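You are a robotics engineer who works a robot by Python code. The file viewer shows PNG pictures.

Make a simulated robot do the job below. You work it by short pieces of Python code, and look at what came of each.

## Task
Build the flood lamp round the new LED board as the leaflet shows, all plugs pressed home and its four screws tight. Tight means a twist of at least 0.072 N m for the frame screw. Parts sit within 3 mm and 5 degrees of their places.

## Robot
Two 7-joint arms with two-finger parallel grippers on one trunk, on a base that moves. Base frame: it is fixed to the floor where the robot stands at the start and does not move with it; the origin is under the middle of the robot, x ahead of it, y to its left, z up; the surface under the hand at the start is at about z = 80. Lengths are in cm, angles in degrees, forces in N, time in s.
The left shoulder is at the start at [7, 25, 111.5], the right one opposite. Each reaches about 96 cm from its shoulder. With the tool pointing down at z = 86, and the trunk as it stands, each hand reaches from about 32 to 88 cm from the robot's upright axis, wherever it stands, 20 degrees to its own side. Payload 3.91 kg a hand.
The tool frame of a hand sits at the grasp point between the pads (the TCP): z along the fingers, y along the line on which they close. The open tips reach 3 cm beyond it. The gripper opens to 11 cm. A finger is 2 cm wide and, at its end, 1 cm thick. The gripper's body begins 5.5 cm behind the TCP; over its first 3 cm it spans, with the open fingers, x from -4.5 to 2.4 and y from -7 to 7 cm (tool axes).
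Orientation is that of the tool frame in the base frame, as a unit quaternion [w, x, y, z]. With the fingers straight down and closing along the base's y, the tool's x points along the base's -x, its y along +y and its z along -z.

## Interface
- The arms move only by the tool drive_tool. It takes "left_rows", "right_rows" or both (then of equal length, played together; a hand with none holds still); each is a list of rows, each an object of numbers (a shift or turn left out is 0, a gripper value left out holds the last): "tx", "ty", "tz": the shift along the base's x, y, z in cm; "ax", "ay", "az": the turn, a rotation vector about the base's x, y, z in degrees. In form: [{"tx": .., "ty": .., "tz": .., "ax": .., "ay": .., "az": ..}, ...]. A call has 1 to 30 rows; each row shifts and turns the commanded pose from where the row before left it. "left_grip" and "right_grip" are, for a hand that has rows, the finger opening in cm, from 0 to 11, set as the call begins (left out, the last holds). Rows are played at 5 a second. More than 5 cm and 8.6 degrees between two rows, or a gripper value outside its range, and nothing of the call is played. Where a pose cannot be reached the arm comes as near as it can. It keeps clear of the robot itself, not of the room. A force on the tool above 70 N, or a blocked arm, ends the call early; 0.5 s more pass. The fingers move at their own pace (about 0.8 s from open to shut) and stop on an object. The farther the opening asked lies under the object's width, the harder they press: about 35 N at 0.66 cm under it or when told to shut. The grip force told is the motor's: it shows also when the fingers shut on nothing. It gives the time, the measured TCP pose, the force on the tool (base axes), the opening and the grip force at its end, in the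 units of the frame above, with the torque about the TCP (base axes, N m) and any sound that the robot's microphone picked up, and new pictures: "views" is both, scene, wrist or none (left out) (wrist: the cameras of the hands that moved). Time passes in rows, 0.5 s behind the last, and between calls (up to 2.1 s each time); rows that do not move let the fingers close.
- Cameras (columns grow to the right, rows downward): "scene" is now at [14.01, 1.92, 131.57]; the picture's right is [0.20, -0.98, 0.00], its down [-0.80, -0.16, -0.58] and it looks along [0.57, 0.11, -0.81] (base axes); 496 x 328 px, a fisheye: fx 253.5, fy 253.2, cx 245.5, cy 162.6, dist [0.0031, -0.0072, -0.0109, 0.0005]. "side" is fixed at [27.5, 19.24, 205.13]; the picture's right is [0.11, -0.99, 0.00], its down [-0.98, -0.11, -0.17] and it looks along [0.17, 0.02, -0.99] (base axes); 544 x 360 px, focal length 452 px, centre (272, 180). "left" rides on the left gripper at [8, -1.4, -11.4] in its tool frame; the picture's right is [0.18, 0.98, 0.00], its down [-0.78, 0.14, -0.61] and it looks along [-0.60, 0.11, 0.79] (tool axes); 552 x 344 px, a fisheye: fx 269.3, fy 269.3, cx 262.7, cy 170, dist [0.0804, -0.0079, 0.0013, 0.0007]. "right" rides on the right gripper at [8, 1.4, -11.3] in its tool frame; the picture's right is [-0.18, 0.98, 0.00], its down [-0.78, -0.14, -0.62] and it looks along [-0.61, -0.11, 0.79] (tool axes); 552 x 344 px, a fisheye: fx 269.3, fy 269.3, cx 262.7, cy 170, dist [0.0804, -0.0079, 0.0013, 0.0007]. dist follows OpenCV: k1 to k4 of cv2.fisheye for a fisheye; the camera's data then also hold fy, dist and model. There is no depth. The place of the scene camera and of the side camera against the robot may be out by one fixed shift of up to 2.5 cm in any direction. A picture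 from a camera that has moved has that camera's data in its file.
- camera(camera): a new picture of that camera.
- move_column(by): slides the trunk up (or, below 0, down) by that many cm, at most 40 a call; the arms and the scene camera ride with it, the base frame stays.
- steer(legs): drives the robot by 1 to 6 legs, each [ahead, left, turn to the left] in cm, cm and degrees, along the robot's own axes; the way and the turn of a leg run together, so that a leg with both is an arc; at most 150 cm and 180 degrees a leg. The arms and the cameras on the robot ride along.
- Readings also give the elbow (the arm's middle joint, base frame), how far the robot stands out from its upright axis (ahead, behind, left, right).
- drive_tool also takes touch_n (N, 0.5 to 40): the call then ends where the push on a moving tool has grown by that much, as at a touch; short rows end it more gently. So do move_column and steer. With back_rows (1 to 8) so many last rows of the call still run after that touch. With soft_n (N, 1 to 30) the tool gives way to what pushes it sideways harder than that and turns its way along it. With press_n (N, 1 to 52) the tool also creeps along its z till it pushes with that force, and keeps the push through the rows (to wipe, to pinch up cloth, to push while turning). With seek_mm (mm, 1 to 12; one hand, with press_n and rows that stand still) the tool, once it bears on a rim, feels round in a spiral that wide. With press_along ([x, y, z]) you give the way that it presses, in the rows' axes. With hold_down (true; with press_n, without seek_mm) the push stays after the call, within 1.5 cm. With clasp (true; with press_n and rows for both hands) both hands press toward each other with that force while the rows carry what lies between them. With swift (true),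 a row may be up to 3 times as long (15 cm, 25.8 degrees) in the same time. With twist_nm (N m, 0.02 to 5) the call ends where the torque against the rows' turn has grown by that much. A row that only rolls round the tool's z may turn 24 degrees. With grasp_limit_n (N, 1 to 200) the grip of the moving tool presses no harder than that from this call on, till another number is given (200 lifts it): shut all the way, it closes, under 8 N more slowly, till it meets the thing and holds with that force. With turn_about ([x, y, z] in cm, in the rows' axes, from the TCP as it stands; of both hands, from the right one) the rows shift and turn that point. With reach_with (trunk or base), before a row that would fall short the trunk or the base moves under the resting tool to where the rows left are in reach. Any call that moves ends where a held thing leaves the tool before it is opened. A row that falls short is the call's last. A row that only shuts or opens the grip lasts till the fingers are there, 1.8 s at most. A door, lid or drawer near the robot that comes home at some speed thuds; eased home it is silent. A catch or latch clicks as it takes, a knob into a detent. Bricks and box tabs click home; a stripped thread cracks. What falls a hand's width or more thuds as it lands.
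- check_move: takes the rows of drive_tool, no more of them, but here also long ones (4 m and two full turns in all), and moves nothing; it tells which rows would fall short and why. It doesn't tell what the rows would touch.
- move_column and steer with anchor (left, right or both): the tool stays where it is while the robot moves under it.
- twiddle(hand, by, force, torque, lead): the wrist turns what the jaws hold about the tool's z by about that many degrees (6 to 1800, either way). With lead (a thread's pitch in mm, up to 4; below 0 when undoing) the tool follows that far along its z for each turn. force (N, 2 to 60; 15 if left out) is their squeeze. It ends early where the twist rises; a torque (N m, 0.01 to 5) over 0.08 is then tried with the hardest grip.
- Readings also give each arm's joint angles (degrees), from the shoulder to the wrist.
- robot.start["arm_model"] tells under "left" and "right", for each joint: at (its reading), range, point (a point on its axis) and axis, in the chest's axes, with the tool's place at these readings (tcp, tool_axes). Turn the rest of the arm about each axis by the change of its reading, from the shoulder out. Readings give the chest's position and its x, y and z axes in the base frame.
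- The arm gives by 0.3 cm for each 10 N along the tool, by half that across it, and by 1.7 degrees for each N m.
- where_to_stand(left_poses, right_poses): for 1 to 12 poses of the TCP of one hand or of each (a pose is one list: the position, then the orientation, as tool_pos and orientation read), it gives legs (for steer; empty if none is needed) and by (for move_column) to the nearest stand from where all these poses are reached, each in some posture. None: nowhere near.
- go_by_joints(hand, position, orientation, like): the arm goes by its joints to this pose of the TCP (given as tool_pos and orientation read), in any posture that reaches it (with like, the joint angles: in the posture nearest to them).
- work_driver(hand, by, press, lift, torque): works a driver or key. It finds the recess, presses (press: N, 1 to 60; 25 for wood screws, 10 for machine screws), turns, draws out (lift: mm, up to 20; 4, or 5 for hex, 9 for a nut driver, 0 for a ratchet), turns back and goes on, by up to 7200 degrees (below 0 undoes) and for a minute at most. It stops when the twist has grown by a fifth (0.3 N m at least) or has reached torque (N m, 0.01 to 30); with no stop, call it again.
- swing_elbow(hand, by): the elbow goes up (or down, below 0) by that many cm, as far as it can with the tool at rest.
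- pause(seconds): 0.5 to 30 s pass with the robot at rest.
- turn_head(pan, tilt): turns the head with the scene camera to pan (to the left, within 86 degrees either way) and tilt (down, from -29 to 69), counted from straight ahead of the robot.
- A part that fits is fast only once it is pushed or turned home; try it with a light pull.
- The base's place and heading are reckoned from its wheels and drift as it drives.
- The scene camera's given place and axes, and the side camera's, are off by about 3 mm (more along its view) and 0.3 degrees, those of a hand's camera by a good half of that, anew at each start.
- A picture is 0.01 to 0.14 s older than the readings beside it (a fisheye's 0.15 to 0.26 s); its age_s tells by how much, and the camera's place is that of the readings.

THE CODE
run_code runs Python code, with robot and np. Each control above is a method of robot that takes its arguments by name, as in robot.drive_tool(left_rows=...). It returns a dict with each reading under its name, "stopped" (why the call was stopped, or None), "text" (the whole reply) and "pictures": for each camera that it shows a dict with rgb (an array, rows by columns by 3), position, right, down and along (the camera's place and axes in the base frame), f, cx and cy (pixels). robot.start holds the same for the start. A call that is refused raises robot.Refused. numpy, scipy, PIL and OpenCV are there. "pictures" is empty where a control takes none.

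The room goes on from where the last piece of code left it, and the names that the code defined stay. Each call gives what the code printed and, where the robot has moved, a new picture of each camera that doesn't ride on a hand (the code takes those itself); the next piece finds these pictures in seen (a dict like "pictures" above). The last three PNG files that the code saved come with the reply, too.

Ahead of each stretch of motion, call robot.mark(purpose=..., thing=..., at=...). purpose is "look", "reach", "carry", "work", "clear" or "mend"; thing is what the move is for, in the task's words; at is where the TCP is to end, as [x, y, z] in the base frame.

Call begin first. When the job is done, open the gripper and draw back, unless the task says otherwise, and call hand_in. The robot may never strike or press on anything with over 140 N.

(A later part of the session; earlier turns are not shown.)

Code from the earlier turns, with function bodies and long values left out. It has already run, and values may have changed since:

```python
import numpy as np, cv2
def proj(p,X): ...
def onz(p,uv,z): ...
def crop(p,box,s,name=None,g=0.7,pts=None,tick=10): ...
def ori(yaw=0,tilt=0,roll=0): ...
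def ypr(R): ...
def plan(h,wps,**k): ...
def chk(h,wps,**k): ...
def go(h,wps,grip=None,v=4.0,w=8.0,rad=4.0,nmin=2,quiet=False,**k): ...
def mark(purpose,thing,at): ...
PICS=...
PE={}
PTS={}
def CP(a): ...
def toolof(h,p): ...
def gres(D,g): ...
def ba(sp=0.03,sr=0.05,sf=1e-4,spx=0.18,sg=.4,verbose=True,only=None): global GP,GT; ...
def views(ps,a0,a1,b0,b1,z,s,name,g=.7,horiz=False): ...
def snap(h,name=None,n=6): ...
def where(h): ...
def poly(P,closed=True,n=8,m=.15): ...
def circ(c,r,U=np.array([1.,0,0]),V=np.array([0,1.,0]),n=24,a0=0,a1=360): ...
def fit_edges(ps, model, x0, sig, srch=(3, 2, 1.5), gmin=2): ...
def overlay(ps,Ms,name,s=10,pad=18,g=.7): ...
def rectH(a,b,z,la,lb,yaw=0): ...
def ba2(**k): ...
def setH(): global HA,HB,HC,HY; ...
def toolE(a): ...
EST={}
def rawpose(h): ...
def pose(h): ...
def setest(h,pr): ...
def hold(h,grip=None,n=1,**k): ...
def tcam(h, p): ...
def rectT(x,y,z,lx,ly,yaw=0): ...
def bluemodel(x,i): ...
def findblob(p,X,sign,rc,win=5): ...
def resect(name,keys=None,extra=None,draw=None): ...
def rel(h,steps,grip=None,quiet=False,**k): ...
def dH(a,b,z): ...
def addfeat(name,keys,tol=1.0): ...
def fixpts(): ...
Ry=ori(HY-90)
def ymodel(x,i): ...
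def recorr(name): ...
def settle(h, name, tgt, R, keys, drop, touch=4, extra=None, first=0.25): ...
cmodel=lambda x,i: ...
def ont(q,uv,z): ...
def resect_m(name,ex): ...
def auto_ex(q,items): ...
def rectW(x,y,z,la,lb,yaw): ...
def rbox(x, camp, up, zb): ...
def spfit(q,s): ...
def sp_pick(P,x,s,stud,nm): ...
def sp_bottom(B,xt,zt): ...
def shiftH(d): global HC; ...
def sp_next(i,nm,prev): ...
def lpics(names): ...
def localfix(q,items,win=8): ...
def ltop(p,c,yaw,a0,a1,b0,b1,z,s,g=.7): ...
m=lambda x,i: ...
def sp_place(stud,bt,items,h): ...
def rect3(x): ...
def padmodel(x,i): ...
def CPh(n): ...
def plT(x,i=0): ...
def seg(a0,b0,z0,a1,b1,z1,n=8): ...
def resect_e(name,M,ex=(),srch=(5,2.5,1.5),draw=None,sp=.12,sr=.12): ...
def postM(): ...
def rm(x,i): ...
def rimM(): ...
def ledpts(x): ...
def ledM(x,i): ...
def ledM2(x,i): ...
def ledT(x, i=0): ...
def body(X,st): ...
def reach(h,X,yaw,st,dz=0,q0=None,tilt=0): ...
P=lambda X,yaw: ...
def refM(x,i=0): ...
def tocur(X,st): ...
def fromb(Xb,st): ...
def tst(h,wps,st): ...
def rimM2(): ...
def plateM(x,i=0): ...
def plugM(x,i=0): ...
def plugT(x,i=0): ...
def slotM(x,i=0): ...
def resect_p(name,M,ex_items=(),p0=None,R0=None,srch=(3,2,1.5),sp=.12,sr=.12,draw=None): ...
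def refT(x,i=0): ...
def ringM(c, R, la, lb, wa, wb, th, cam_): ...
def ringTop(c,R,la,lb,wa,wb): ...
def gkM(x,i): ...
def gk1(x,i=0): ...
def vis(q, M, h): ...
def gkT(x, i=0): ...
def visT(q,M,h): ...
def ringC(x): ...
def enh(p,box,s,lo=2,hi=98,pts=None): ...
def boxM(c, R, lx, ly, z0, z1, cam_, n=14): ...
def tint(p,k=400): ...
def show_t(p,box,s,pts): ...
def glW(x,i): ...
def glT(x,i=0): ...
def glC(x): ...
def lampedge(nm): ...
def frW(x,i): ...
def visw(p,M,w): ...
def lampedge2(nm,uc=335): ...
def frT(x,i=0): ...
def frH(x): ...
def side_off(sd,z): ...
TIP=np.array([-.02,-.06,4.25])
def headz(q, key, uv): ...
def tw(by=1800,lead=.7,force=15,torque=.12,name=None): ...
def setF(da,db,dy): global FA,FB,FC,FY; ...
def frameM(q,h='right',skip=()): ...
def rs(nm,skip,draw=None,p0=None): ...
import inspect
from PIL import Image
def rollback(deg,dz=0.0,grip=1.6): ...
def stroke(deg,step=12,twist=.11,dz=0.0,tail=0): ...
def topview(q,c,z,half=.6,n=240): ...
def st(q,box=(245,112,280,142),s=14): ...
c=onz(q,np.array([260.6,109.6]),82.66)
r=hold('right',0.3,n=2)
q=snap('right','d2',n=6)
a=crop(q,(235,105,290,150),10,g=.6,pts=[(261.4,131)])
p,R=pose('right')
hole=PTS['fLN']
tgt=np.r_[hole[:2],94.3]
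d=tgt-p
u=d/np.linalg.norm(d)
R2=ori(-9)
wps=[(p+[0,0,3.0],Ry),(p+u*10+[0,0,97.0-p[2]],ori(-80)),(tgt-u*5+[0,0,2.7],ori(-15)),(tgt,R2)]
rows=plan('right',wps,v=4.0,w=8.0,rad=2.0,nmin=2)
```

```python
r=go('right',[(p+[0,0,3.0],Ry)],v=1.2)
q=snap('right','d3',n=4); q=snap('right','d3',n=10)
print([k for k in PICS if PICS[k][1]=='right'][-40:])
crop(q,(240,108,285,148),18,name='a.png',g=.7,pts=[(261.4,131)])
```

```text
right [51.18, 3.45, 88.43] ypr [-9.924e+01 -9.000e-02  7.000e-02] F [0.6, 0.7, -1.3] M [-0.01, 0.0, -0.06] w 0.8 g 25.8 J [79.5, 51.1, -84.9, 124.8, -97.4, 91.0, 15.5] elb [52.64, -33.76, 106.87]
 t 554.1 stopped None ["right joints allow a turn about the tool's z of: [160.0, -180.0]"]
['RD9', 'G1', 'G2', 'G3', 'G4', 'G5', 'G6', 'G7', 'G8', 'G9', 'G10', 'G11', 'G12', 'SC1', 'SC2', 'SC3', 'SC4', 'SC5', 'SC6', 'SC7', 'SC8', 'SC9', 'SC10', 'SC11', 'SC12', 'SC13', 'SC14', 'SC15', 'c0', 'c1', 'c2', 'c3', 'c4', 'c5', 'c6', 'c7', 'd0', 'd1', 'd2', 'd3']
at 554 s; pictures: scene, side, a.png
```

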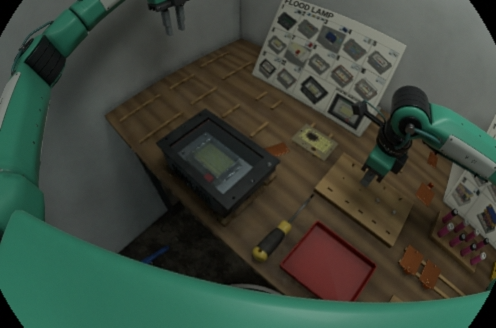

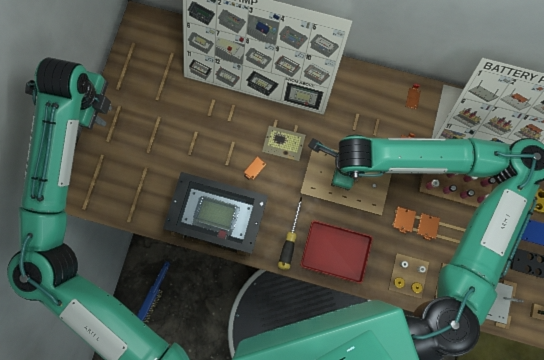

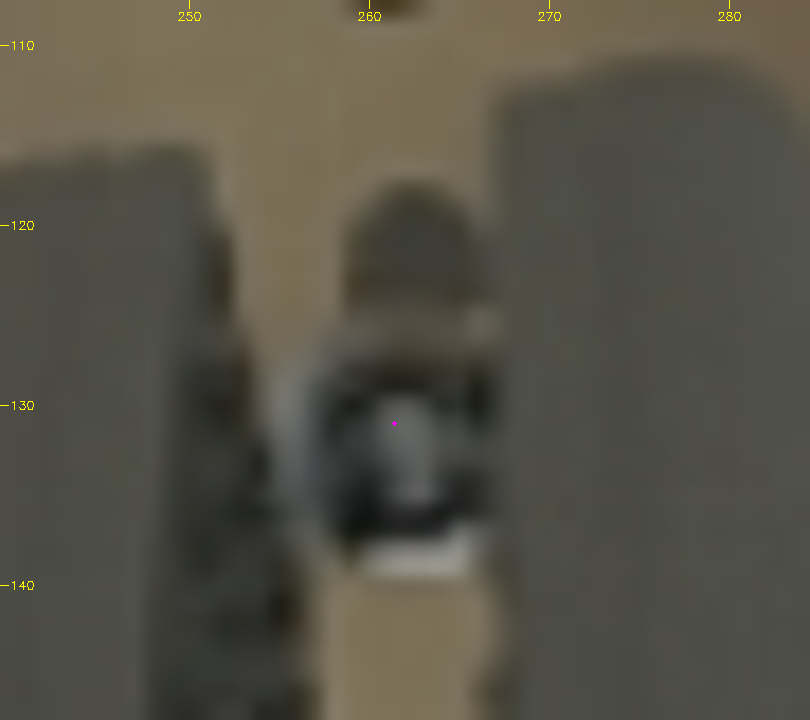

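```python
ims=[]
for nm in ('SC3','SC4','SC5','d3'):
    ims.append(crop(CP(nm),(248,110,276,146),11,g=.7,pts=[(261.4,131)]))
Image.fromarray(np.hstack(ims)).save('a.png')
q=CP('d3'); q['tool']=toolof('right',PICS['d3'][0]); tq=tcam('right',q)
print(TIP, proj(tq,np.array([[0,-.07,2.56],[0,-.06,4.25],[-.2,-.06,4.25],[.2,-.07,2.56],[.2,-.06,4.25],[0,-.06,4.05]])))
print(ont(tq,(261.8,133.6),2.6), ont(tq,(262.5,117.6),4.25))
```

```text
[-0.02 -0.06  4.25] [[261.3868421  130.97154184]
 [261.66541816 118.14071064]
 [262.21531522 120.82613717]
 [260.77894305 128.08947268]
 [261.10897137 115.42580426]
 [261.65283978 119.54437712]]
[-0.20594879 -0.08264855  2.6       ] [2.91025910e-02 4.03467936e-04 4.25000000e+00]
at 554 s; pictures: a.png
```

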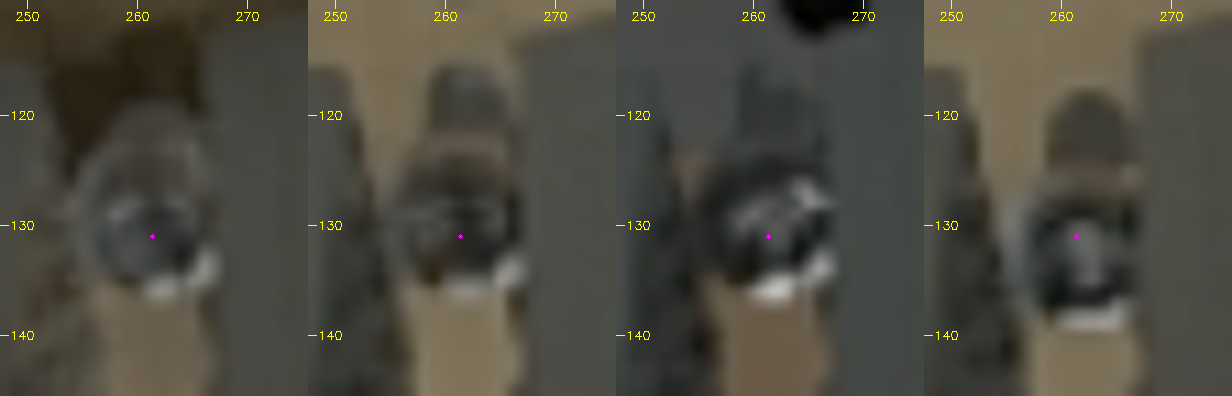

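```python
TIP=np.array([-.19,-.04,4.25])
R2=ori(81)
p,R=pose('right')
hole=PTS['fLN']
tgt=np.r_[(hole-R2.apply(TIP))[:2],94.3]
d=tgt-p; d[2]=0; u=d/np.linalg.norm(d); L=np.linalg.norm(d)
wps=[(p+u*8+[0,0,96.5-p[2]],ori(-60)),(p+u*L*.55+[0,0,97-p[2]],ori(10)),(tgt-u*4+[0,0,2.2],ori(70)),(tgt,R2)]
rows=plan('right',wps,v=4.0,w=8.2,rad=3.0,nmin=2); print(len(rows))
c=robot.check_move(right_rows=rows)['text']; print(c)
assert 'every row' in c
r=go('right',wps,v=4.0,w=8.2,rad=3.0)
q=snap('right','d4',n=4); q=snap('right','d4',n=10)
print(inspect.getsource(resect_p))
q=rs('d4',('fLN','fRF'),draw='b.png')
p,R=pose('right'); tip=p+R.apply(TIP); print('tip',tip.round(2),'err',(hole-tip).round(2),ypr(R))
crop(q,(225,85,300,150),12,name='a.png',g=.5,pts=list(proj(q,circ(hole,.26,n=12)))+[proj(q,tip)])
```

```text
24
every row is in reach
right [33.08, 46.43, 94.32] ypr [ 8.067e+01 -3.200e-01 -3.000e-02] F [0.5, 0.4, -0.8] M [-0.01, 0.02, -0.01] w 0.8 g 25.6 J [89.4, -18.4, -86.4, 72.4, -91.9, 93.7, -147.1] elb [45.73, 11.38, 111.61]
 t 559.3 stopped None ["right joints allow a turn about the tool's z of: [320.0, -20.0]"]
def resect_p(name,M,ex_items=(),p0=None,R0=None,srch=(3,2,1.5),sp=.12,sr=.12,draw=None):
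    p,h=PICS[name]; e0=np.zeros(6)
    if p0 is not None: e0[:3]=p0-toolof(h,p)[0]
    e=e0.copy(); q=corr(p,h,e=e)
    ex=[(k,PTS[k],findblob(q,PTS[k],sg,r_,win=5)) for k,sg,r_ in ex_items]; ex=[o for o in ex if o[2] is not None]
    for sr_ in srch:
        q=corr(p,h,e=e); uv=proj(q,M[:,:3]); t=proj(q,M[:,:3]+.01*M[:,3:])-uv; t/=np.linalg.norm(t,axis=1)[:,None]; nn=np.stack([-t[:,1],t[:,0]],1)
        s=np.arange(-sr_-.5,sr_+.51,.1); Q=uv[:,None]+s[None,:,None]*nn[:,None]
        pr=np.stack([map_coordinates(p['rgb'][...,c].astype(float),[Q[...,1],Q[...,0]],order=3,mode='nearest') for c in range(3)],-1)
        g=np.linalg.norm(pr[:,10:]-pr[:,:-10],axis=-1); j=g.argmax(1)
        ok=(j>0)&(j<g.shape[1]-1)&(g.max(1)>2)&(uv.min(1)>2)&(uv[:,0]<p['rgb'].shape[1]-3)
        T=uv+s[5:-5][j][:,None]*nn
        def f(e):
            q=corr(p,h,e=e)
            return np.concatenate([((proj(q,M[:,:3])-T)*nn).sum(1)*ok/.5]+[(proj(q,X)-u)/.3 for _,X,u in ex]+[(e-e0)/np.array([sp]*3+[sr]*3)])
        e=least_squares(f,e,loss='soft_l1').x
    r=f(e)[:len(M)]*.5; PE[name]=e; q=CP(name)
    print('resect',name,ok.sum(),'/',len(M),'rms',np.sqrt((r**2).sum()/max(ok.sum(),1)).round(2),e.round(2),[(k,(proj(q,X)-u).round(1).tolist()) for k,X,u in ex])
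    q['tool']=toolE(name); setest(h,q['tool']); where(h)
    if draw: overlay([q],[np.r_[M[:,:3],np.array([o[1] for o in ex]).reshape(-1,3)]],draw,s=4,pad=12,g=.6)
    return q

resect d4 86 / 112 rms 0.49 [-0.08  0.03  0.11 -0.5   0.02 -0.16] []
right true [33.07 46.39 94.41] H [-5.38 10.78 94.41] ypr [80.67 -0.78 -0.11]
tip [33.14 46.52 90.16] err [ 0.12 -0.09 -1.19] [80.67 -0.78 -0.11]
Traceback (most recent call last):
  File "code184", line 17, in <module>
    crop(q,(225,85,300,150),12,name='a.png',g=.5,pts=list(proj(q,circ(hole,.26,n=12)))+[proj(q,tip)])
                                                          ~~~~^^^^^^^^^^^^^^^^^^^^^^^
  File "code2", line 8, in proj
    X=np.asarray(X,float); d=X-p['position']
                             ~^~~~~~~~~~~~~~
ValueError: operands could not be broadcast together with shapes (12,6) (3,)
at 559 s; pictures: scene, side, b.png
```

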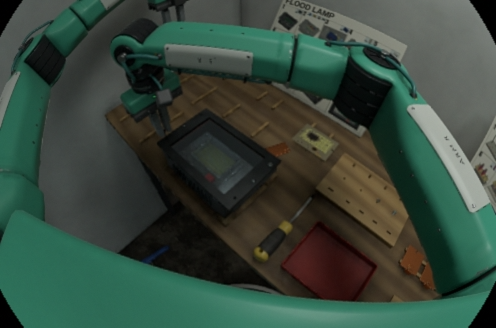

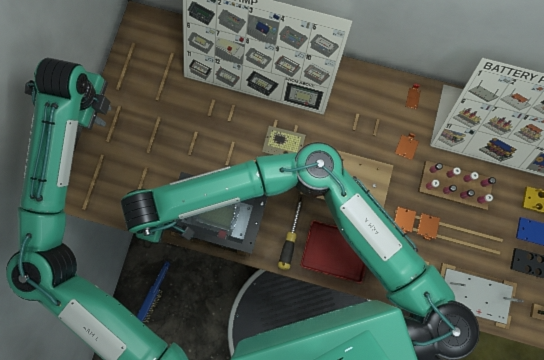

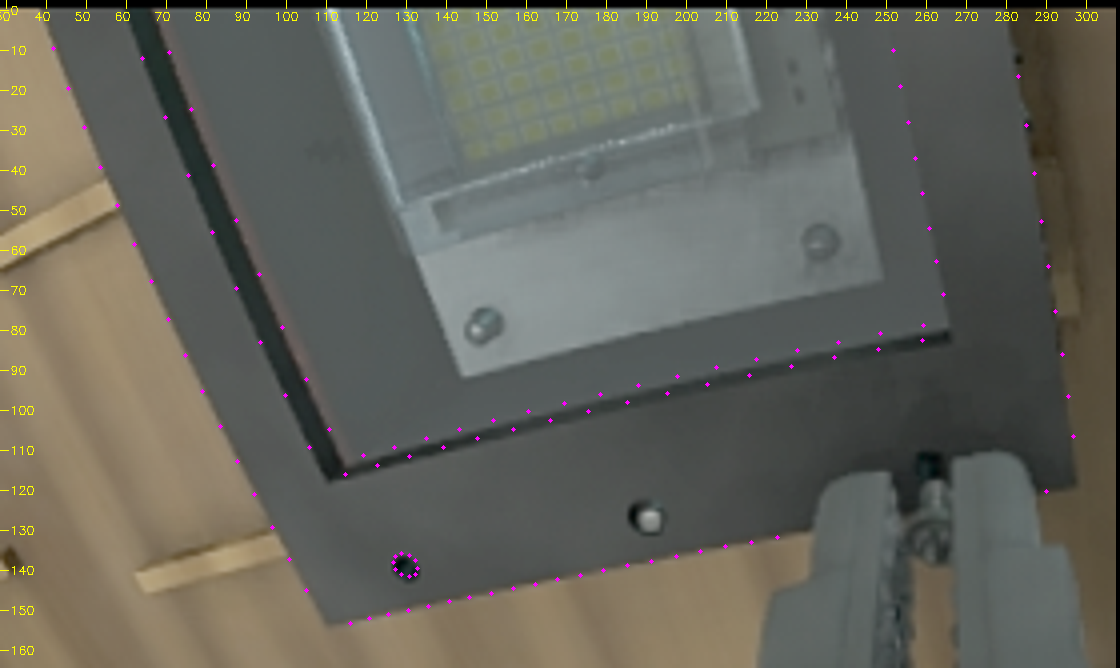

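```python
def tipview(q,hole,name='a.png'):
    p,R=pose('right'); tip=p+R.apply(TIP); print('tip',tip.round(2),'err',(hole-tip).round(2),ypr(R))
    crop(q,(240,98,285,145),17,name=name,g=.55,pts=list(proj(q,circ(hole,.26,n=12)[:,:3]))+[proj(q,tip)])
    return tip
tip=tipview(q,hole); print(proj(q,hole))
```

```text
tip [33.14 46.52 90.16] err [ 0.12 -0.09 -1.19] [80.67 -0.78 -0.11]
[260.57657837 112.32583506]
at 559 s; pictures: a.png
```

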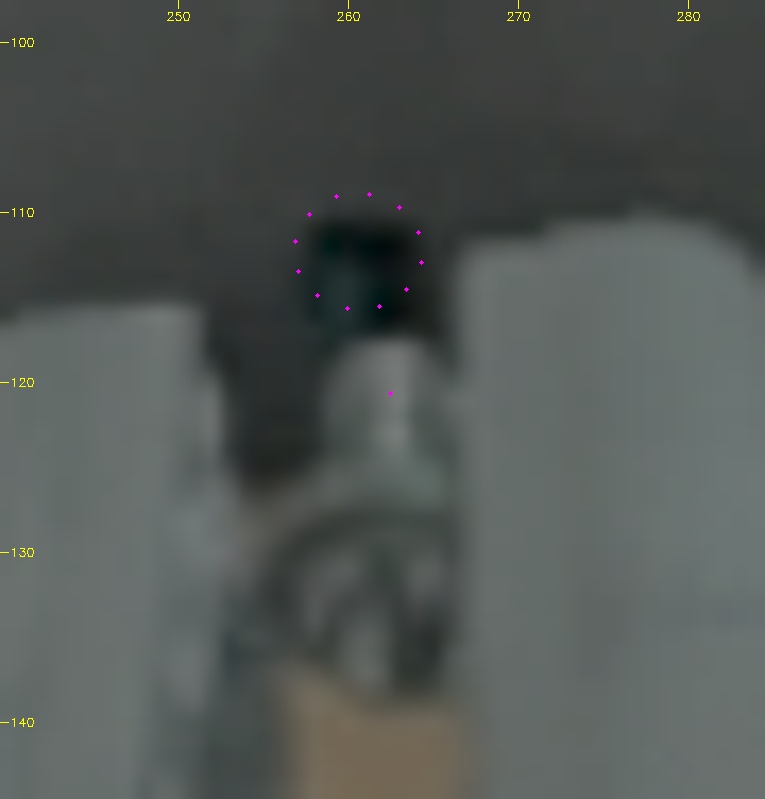

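```python
hole2=onz(q,np.array([261.0,113.7]),88.97); print(hole2-hole)
e=hole2-tip; print(e)
r=rel('right',[(e[0]*.5,e[1]*.5,-.45),(e[0]*.5,e[1]*.5,-.35)])
q=snap('right','d5',n=4); q=snap('right','d5',n=10)
q=rs('d5',('fLN','fRF'))
tip=tipview(q,hole2)
```

```text
[0.00789444 0.10847906 0.        ]
[ 0.1229915   0.01689414 -1.18997516]
right [33.22, 46.38, 93.42] ypr [80.67 -0.24 -0.1 ] F [0.2, -0.3, -0.3] M [0.0, 0.02, -0.02] w 0.8 g 26.2 J [88.8, -18.3, -87.0, 72.5, -92.4, 93.0, -147.1] elb [46.02, 11.48, 110.99]
 t 560.1 stopped None ["right joints allow a turn about the tool's z of: [320.0, -20.0]"]
resect d5 109 / 109 rms 0.44 [-0.15 -0.07  0.17  0.03  0.05  0.62] []
right true [32.95 46.42 93.59] H [-5.51 10.79 93.59] ypr [81.24 -0.15 -0.15]
tip [33.03 46.59 89.34] err [ 0.24 -0.05 -0.37] [81.24 -0.15 -0.15]
at 560 s; pictures: scene, side, a.png
```

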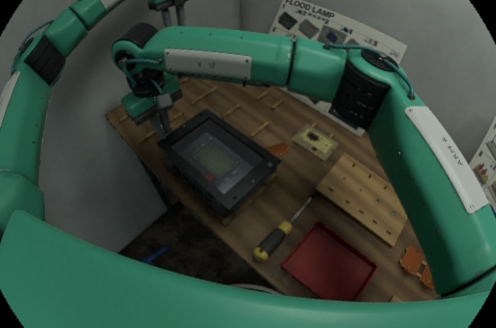

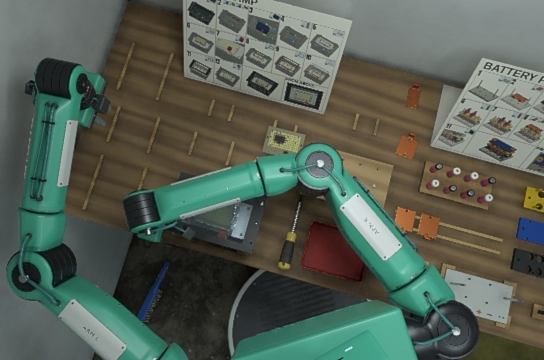

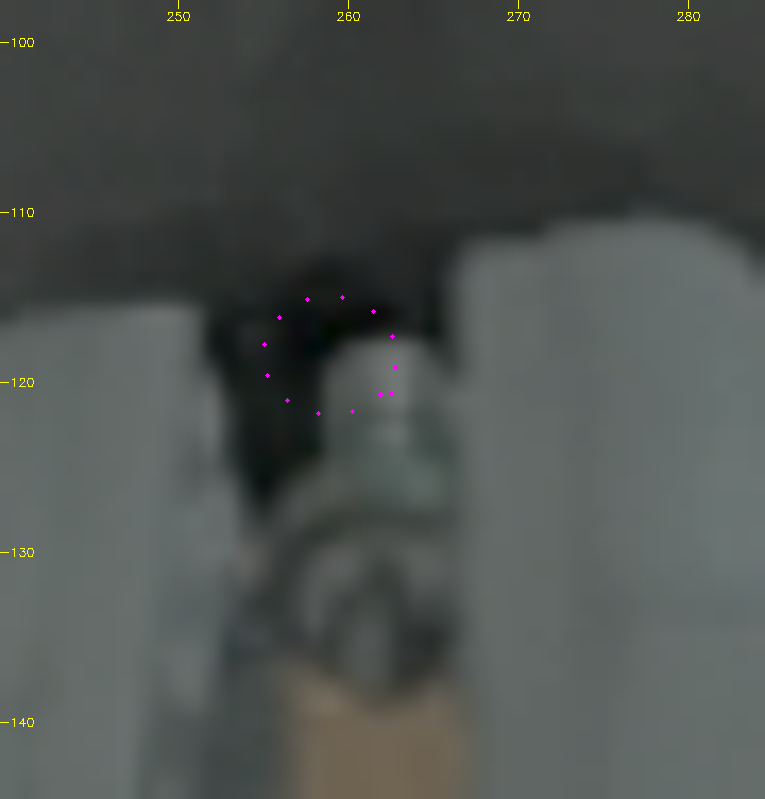

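```python
q5=snap('right','d5b',n=30)
def enh(q,box=(248,104,274,130),s=22,lo=None,hi=None,pts=()):
    im=q['rgb'].astype(np.float32)[box[1]:box[3],box[0]:box[2]].mean(2)
    lo=im.min() if lo is None else lo; hi=np.percentile(im,60) if hi is None else hi
    im=np.clip((im-lo)/(hi-lo),0,1)**.7*255
    im=np.array(Image.fromarray(im.astype(np.uint8)).resize((im.shape[1]*s,im.shape[0]*s),Image.BICUBIC).convert('RGB'))
    for u in range(box[0]//5*5+5,box[2],5):
        c=int((u-box[0]+.5)*s); cv2.line(im,(c,0),(c,8),(255,0,0),1); cv2.putText(im,str(u),(c-12,20),0,.4,(255,0,0),1)
    for v in range(box[1]//5*5+5,box[3],5):
        r=int((v-box[1]+.5)*s); cv2.line(im,(0,r),(8,r),(255,0,0),1); cv2.putText(im,str(v),(10,r+4),0,.4,(255,0,0),1)
    for u,v in pts: cv2.circle(im,(int((u-box[0]+.5)*s),int((v-box[1]+.5)*s)),2,(255,0,255),-1)
    return im
Image.fromarray(np.hstack([enh(CP('d4')),enh(q5)])).save('a.png')
for nm in ('d4','d5'):
    qq=CP(nm); print(nm,[ (k,proj(qq,PTS[k]).round(1),findblob(qq,PTS[k],-1,.26,win=4)) for k in('fLF',)])
a=crop(CP('d4'),(115,100,310,150),6,g=.6); b=crop(q5,(115,100,310,150),6,g=.6)
Image.fromarray(np.vstack([a,b])).save('b.png')
```

```text
d4 [('fLF', array([129.9, 138.8]), array([129.76292302, 139.54778883]))]
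d5 [('fLF', array([123.5, 142.8]), array([122.75590338, 142.94540944]))]
at 560 s; pictures: a.png, b.png
```

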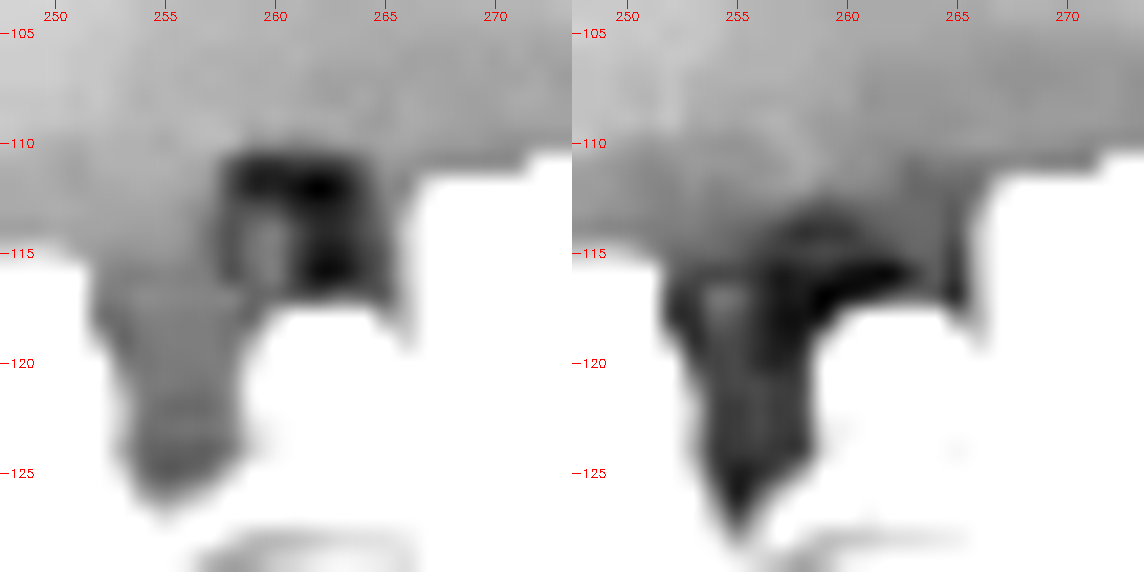

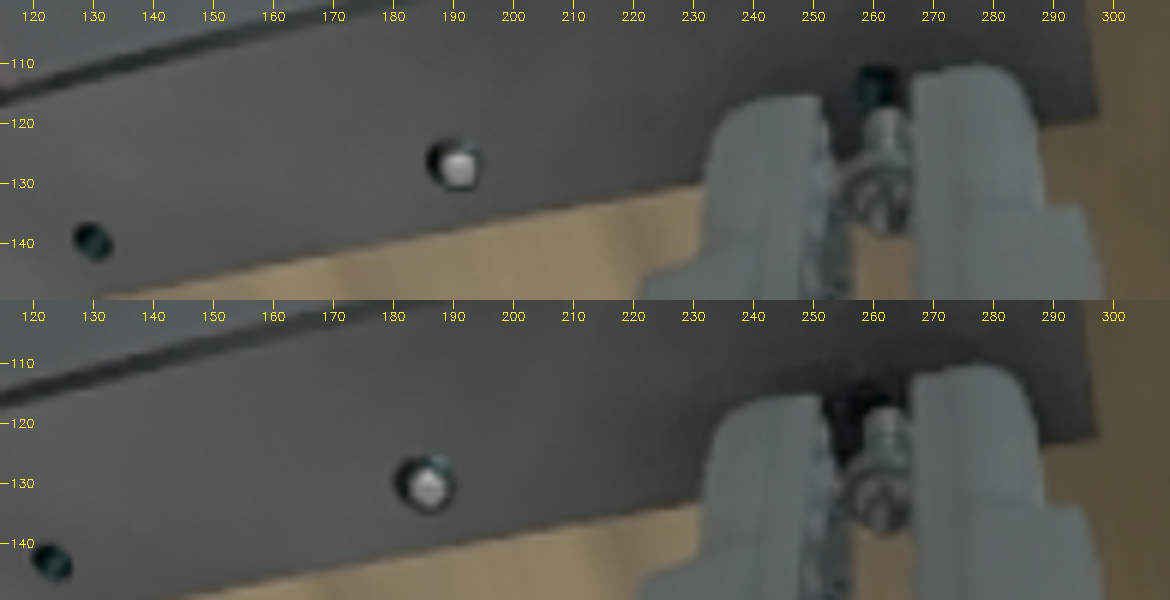

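```python
r=rel('right',[(.12,-.03,-.05),(.08,-.01,-.1)])
q=snap('right','d6',n=4); q=snap('right','d6',n=20)
q=rs('d6',('fLN','fRF'))
tip=tipview(q,hole2,'b.png')
Image.fromarray(np.hstack([enh(q5),enh(q)])).save('a.png')
```

```text
right [33.37, 46.41, 93.46] ypr [80.67 -0.24 -0.1 ] F [-1.4, 0.1, 2.9] M [-0.01, 0.02, -0.01] w 0.8 g 25.7 J [88.7, -18.1, -87.1, 72.4, -92.4, 92.9, -147.3] elb [45.86, 11.3, 111.03]
 t 560.8 stopped None ["right joints allow a turn about the tool's z of: [320.0, -20.0]"]
resect d6 65 / 110 rms 0.42 [-0.2  -0.28  0.26  0.27 -0.08  0.2 ] []
right true [33.23 46.22 93.78] H [-5.2  10.64 93.78] ypr [80.89  0.11 -0.21]
tip [33.32 46.41 89.53] err [-0.05  0.13 -0.56] [80.89  0.11 -0.21]
at 561 s; pictures: scene, side, b.png, a.png
```

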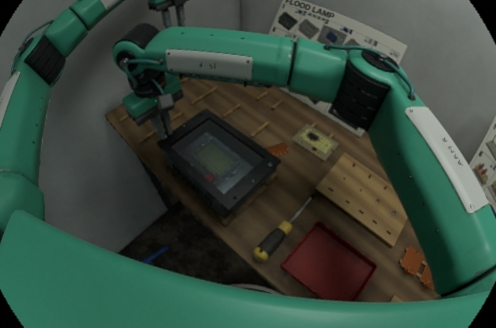

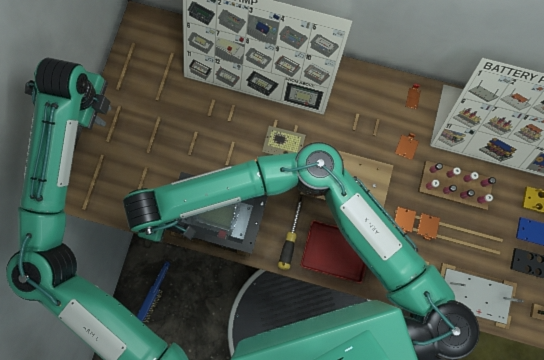

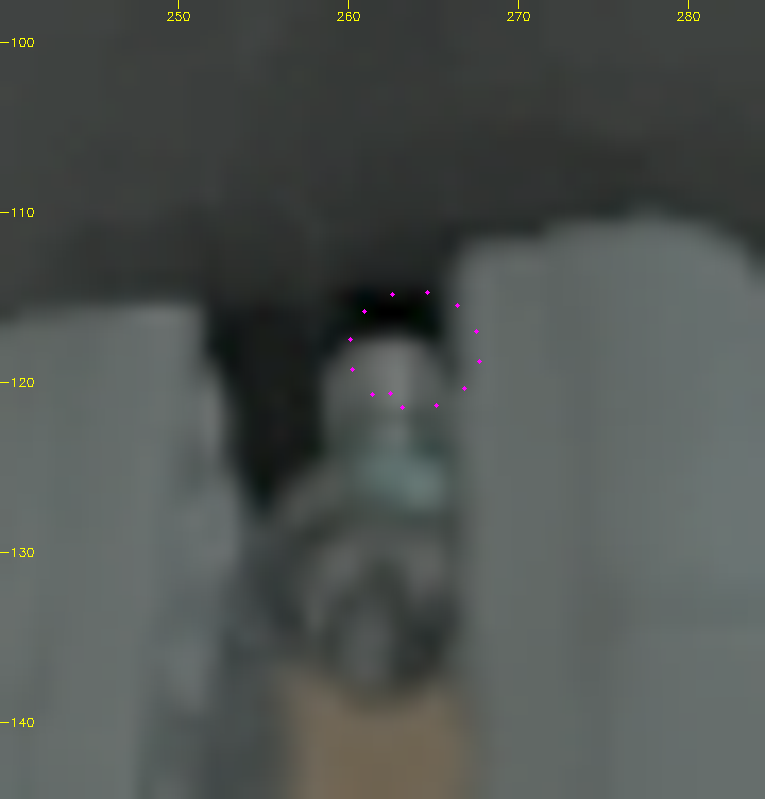

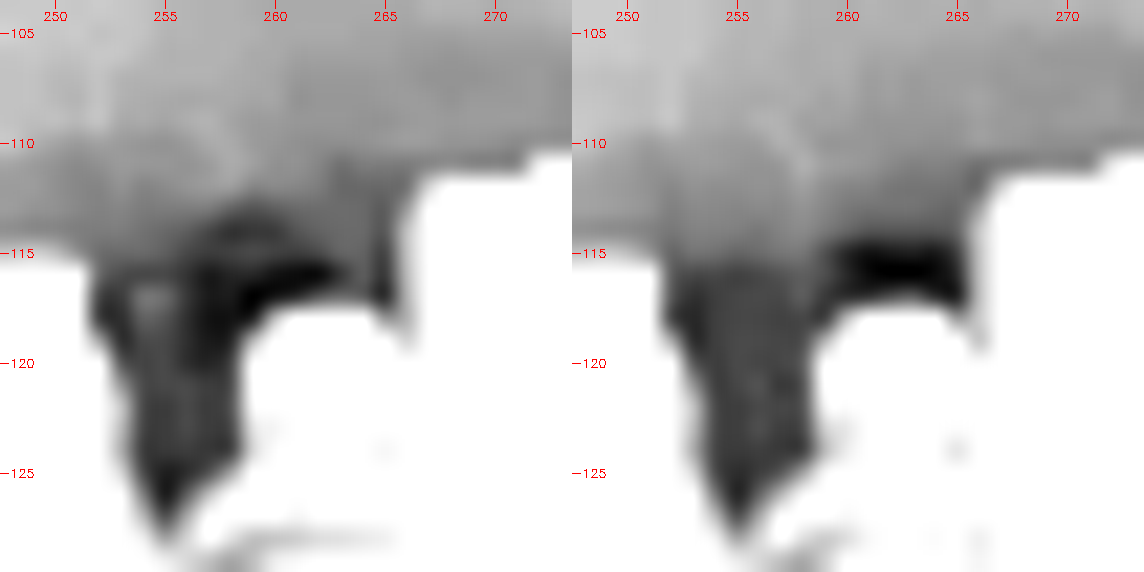

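```python
r=rel('right',[(0,-.04,.14),(-.02,-.12,0),(0,0,0)])
q=snap('right','d7',n=4); q=snap('right','d7',n=20)
Image.fromarray(np.hstack([enh(CP('d6')),enh(q)])).save('a.png')
```

```text
right [33.45, 46.11, 93.5] ypr [80.67 -0.24 -0.1 ] F [0.4, 0.9, 0.4] M [0.0, 0.03, 0.02] w 0.8 g 26.3 J [88.8, -17.9, -87.0, 72.8, -92.3, 93.0, -147.1] elb [46.02, 11.48, 110.97]
 t 561.5 stopped None ["right joints allow a turn about the tool's z of: [320.0, -20.0]"]
at 562 s; pictures: scene, side, a.png
```

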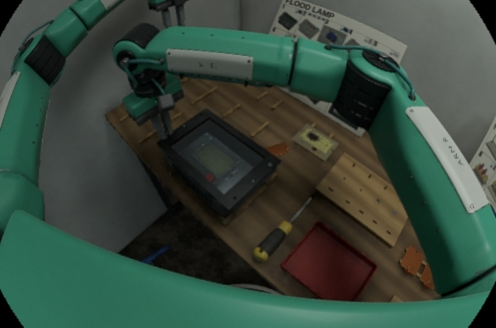

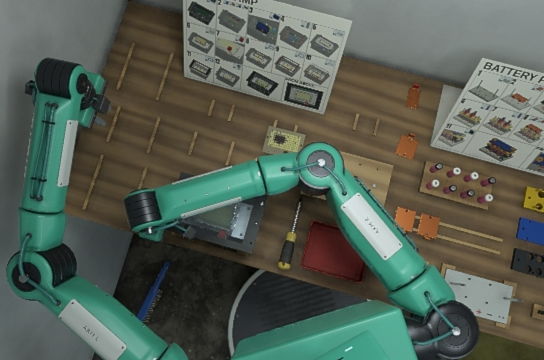

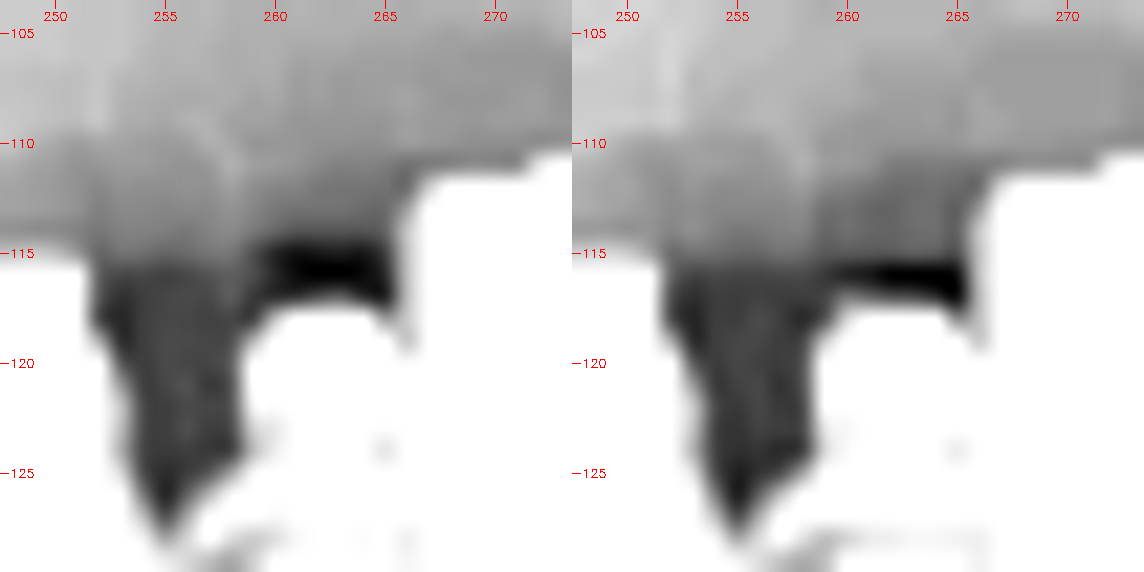

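```python
r=rel('right',[(-.02,-.03,-.15)]+[(0,0,-.18)]*7,touch_n=3.5)
q=snap('right','d8',n=4); q=snap('right','d8',n=12)
crop(q,(240,98,285,145),14,name='a.png',g=.55)
```

```text
right [33.51, 46.18, 92.45] ypr [ 8.059e+01 -1.600e-01 -1.000e-02] F [-0.1, -0.6, -0.2] M [0.04, -0.01, 0.02] w 0.8 g 26.1 J [88.1, -17.8, -87.8, 72.8, -92.8, 92.2, -147.1] elb [46.16, 10.77, 110.66]
 t 563.5 stopped stopped in row 8 (right hand): the force on the tool changed by as much as was asked; the commanded pose now lies on the row's line, as far along as the tool got ["right joints allow a turn about the tool's z of: [320.0, -20.0]", "stopped in row 8 (right hand): the force on the tool changed by as much as was asked; the commanded pose now lies on the row's line, as far along as the tool got"]
at 564 s; pictures: scene, side, a.png
```

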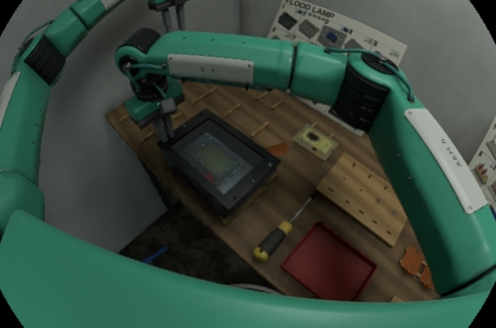

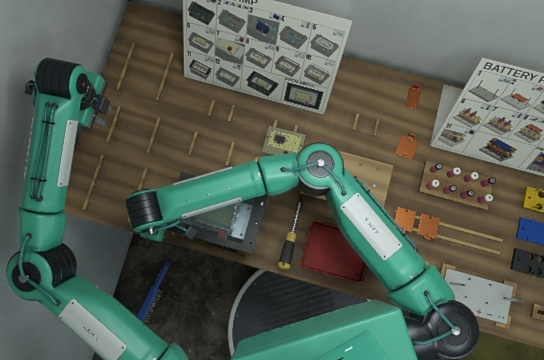

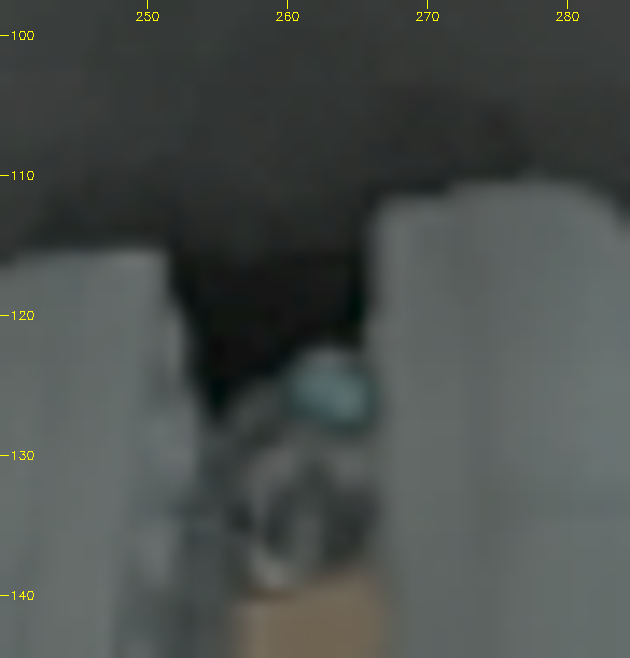

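```python
EST.pop('right',None)
p,R=pose('right'); off=R.apply([-.2,-.05,0]); print(p,off)
mark('work','second frame screw',p+[0,0,-.45])
n=18
r=rel('right',[(0,0,-.16/n,0,0,-16)]*n,twist_nm=.1,turn_about=[float(x) for x in off])
q=snap('right','d9',n=4); q=snap('right','d9',n=12)
crop(q,(240,98,285,145),14,name='a.png',g=.55)
```

```text
[33.46449386 46.21085777 92.48902274] [ 0.0816734   0.18928586 -0.00056699]
right [33.64, 46.25, 92.51] ypr [ 1.5282e+02 -1.2000e-01 -5.0000e-01] F [1.0, 0.6, 4.2] M [0.04, -0.01, 0.0] w 0.8 g 25.9 J [81.3, -18.0, -81.6, 73.2, -101.9, 97.8, 139.8] elb [45.62, 11.09, 107.06]
 t 567.5 stopped None ["right joints allow a turn about the tool's z of: [30.0, -310.0]"]
at 568 s; pictures: scene, side, a.png
```

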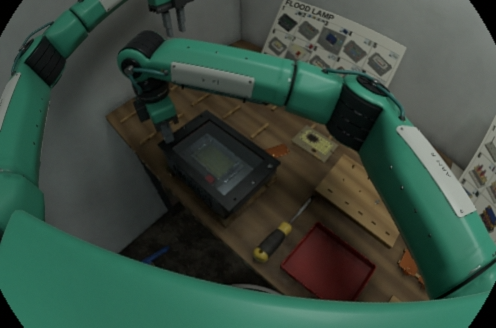

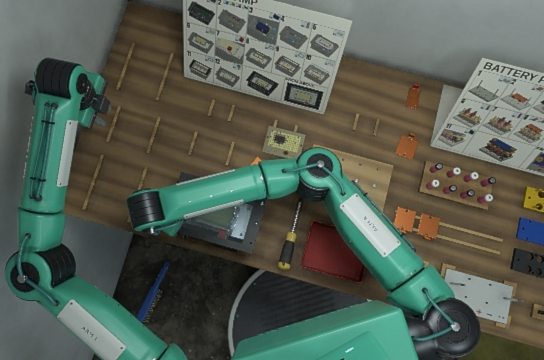

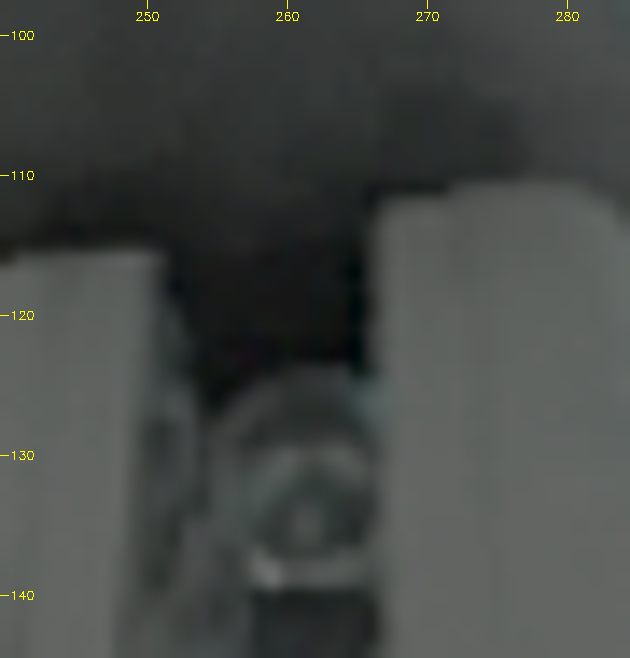

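```python
p,R=pose('right'); off=R.apply([-.18,-.03,0]); print(off)
def back(deg=288,shift=(0,0,0),grip=1.6,quiet=False):
    n=int(np.ceil(deg/24)); s=np.array(shift,float)/n
    return rel('right',[(0,0,0)]+[(s[0],s[1],s[2],0,0,deg/n)]*n,grip=grip,quiet=quiet)
r=back(288,(off[0],off[1],0))
q=snap('right','e0',n=4); q=snap('right','e0',n=10)
crop(q,(235,103,290,150),14,name='a.png',g=.55,pts=[(261.4,131)])
```

```text
[-0.14644322  0.1088777  -0.00017034]
right [33.39, 46.42, 92.46] ypr [81.24 -0.24 -0.1 ] F [-0.2, 0.9, 0.3] M [0.02, 0.0, -0.03] w 1.6 g 0.1 J [87.5, -18.1, -88.0, 72.3, -93.3, 92.0, -147.8] elb [45.52, 11.35, 110.24]
 t 571.2 stopped None ["right joints allow a turn about the tool's z of: [320.0, -20.0]"]
at 571 s; pictures: scene, side, a.png
```

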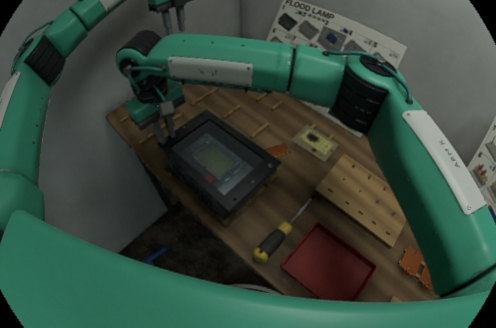

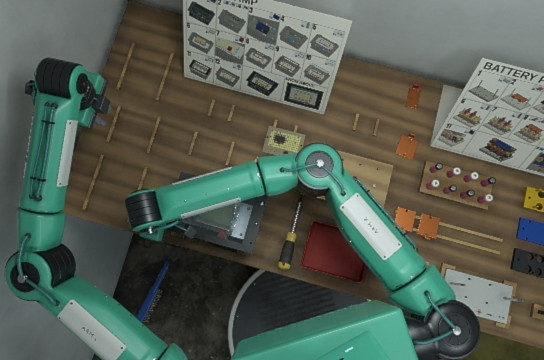

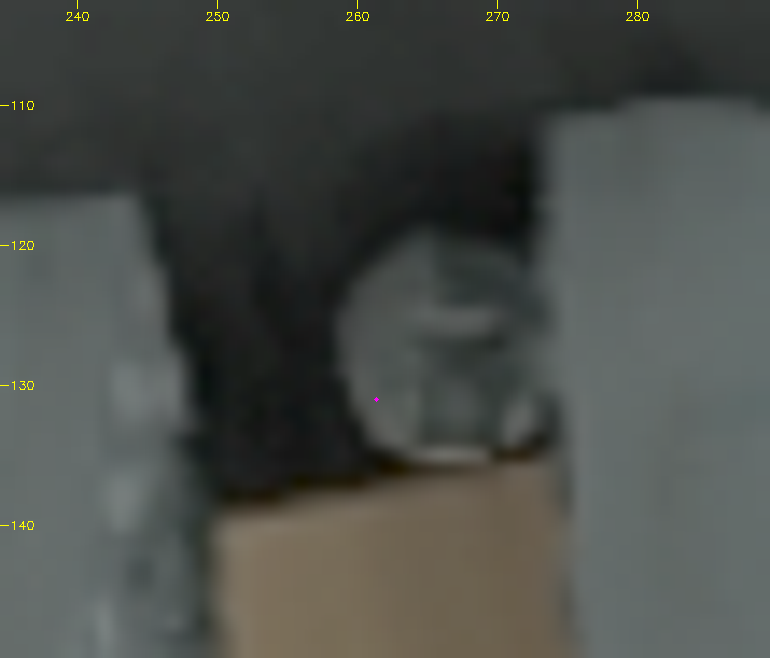

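```python
EST.pop('right',None)
for nm,uv in (('d8',(261.6,134.3)),('e0',(266.8,129.3))):
    PE.pop(nm,None); q=CP(nm); q['tool']=toolof('right',PICS[nm][0])
    M=frameM(q,skip=('fLN','fRF'))
    q=resect_p(nm,M,[],sp=.3,sr=.15,srch=(5,3,2,1.5,1.2),draw='b.png')
    print(nm,'head',(onz(q,np.array(uv),89.8)-hole2).round(2),findblob(q,PTS['fLF'],-1,.26,win=4),proj(q,PTS['fLF']))
a=crop(CP('d8'),(105,100,310,160),5,g=.6); b=crop(CP('e0'),(105,100,310,160),5,g=.6)
Image.fromarray(np.vstack([a,b])).save('a.png')
print(side_off(snap('side',n=16),88.97))
```

```text
resect d8 107 / 110 rms 0.43 [-0.12 -0.07 -0.09  0.08  0.05  0.41] []
right true [33.24 46.21 92.45] H [-5.19 10.63 92.45] ypr [81.21 -0.14 -0.14]
d8 head [ 0.13 -0.07  0.83] [121.1494818  152.56777105] [121.72309322 152.4718127 ]
resect e0 111 / 111 rms 0.44 [-0.24  0.05 -0.11  0.42  0.41 -2.38] []
right true [33.36 46.38 92.37] H [-5.09 10.82 92.37] ypr [78.62  0.1   0.37]
e0 head [-0.2  -0.14  0.83] [122.56020716 156.93293001] [123.15552602 156.58464071]
{'holeRN': array([0.16, 0.02]), 'holeRF': array([0.19, 0.8 ])}
at 571 s; pictures: b.png, a.png
```

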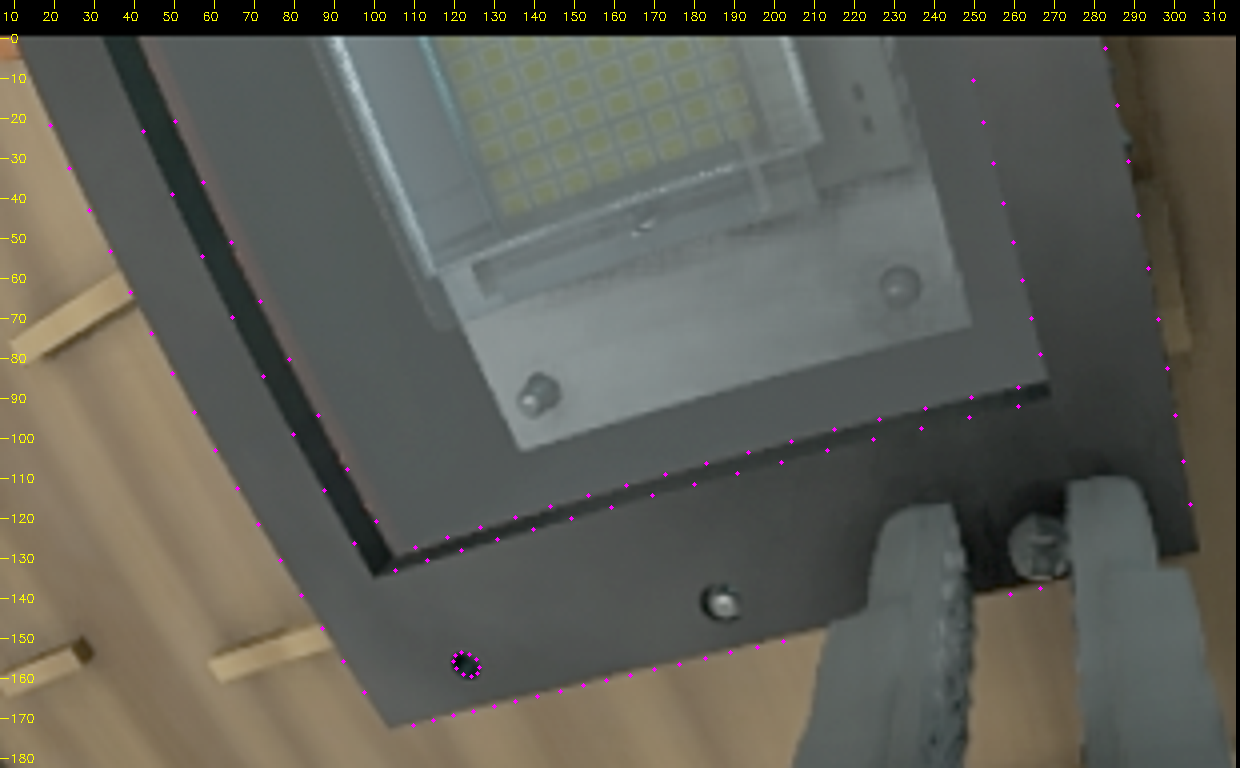

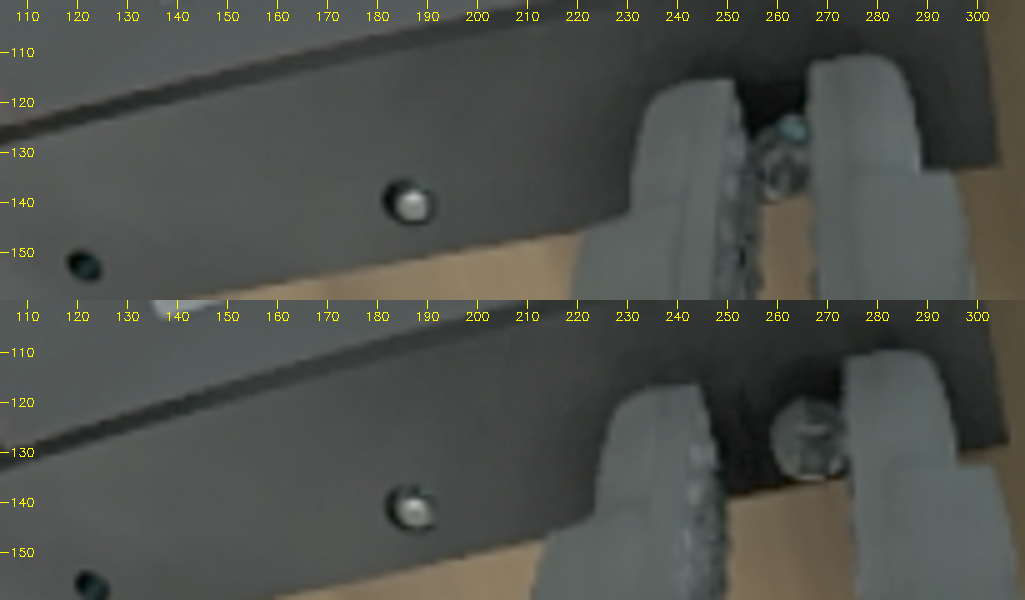

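```python
EST.pop('right',None)
r=rel('right',[(-.1,.03,0),(0,0,0)],grip=.3)
r=rel('right',[(0,0,0,0,0,-16)]*18,press_n=6)
q=snap('right','e1',n=4); q=snap('right','e1',n=12)
crop(q,(235,103,290,150),14,name='a.png',g=.55,pts=[(261.4,131)])
```

```text
right [33.34, 46.33, 92.31] ypr [81.24 -0.4  -0.11] F [-1.1, -0.5, 0.1] M [0.0, -0.03, -0.01] w 0.76 g 27.2 J [87.5, -18.3, -88.1, 72.2, -93.3, 92.1, -147.8] elb [45.87, 11.33, 110.68]
 t 571.8 stopped None ["right joints allow a turn about the tool's z of: [320.0, -20.0]"]
right [33.31, 46.32, 91.81] ypr [ 1.5234e+02 -3.0000e-02 -3.6000e-01] F [-0.7, 0.6, 7.1] M [0.02, 0.02, 0.02] w 0.76 g 27.0 J [84.1, -18.2, -85.1, 72.6, -97.8, 94.4, 140.8] elb [45.69, 11.29, 108.26]
 t 575.9 stopped None ["right joints allow a turn about the tool's z of: [30.0, -310.0]"]
at 576 s; pictures: scene, side, a.png
```

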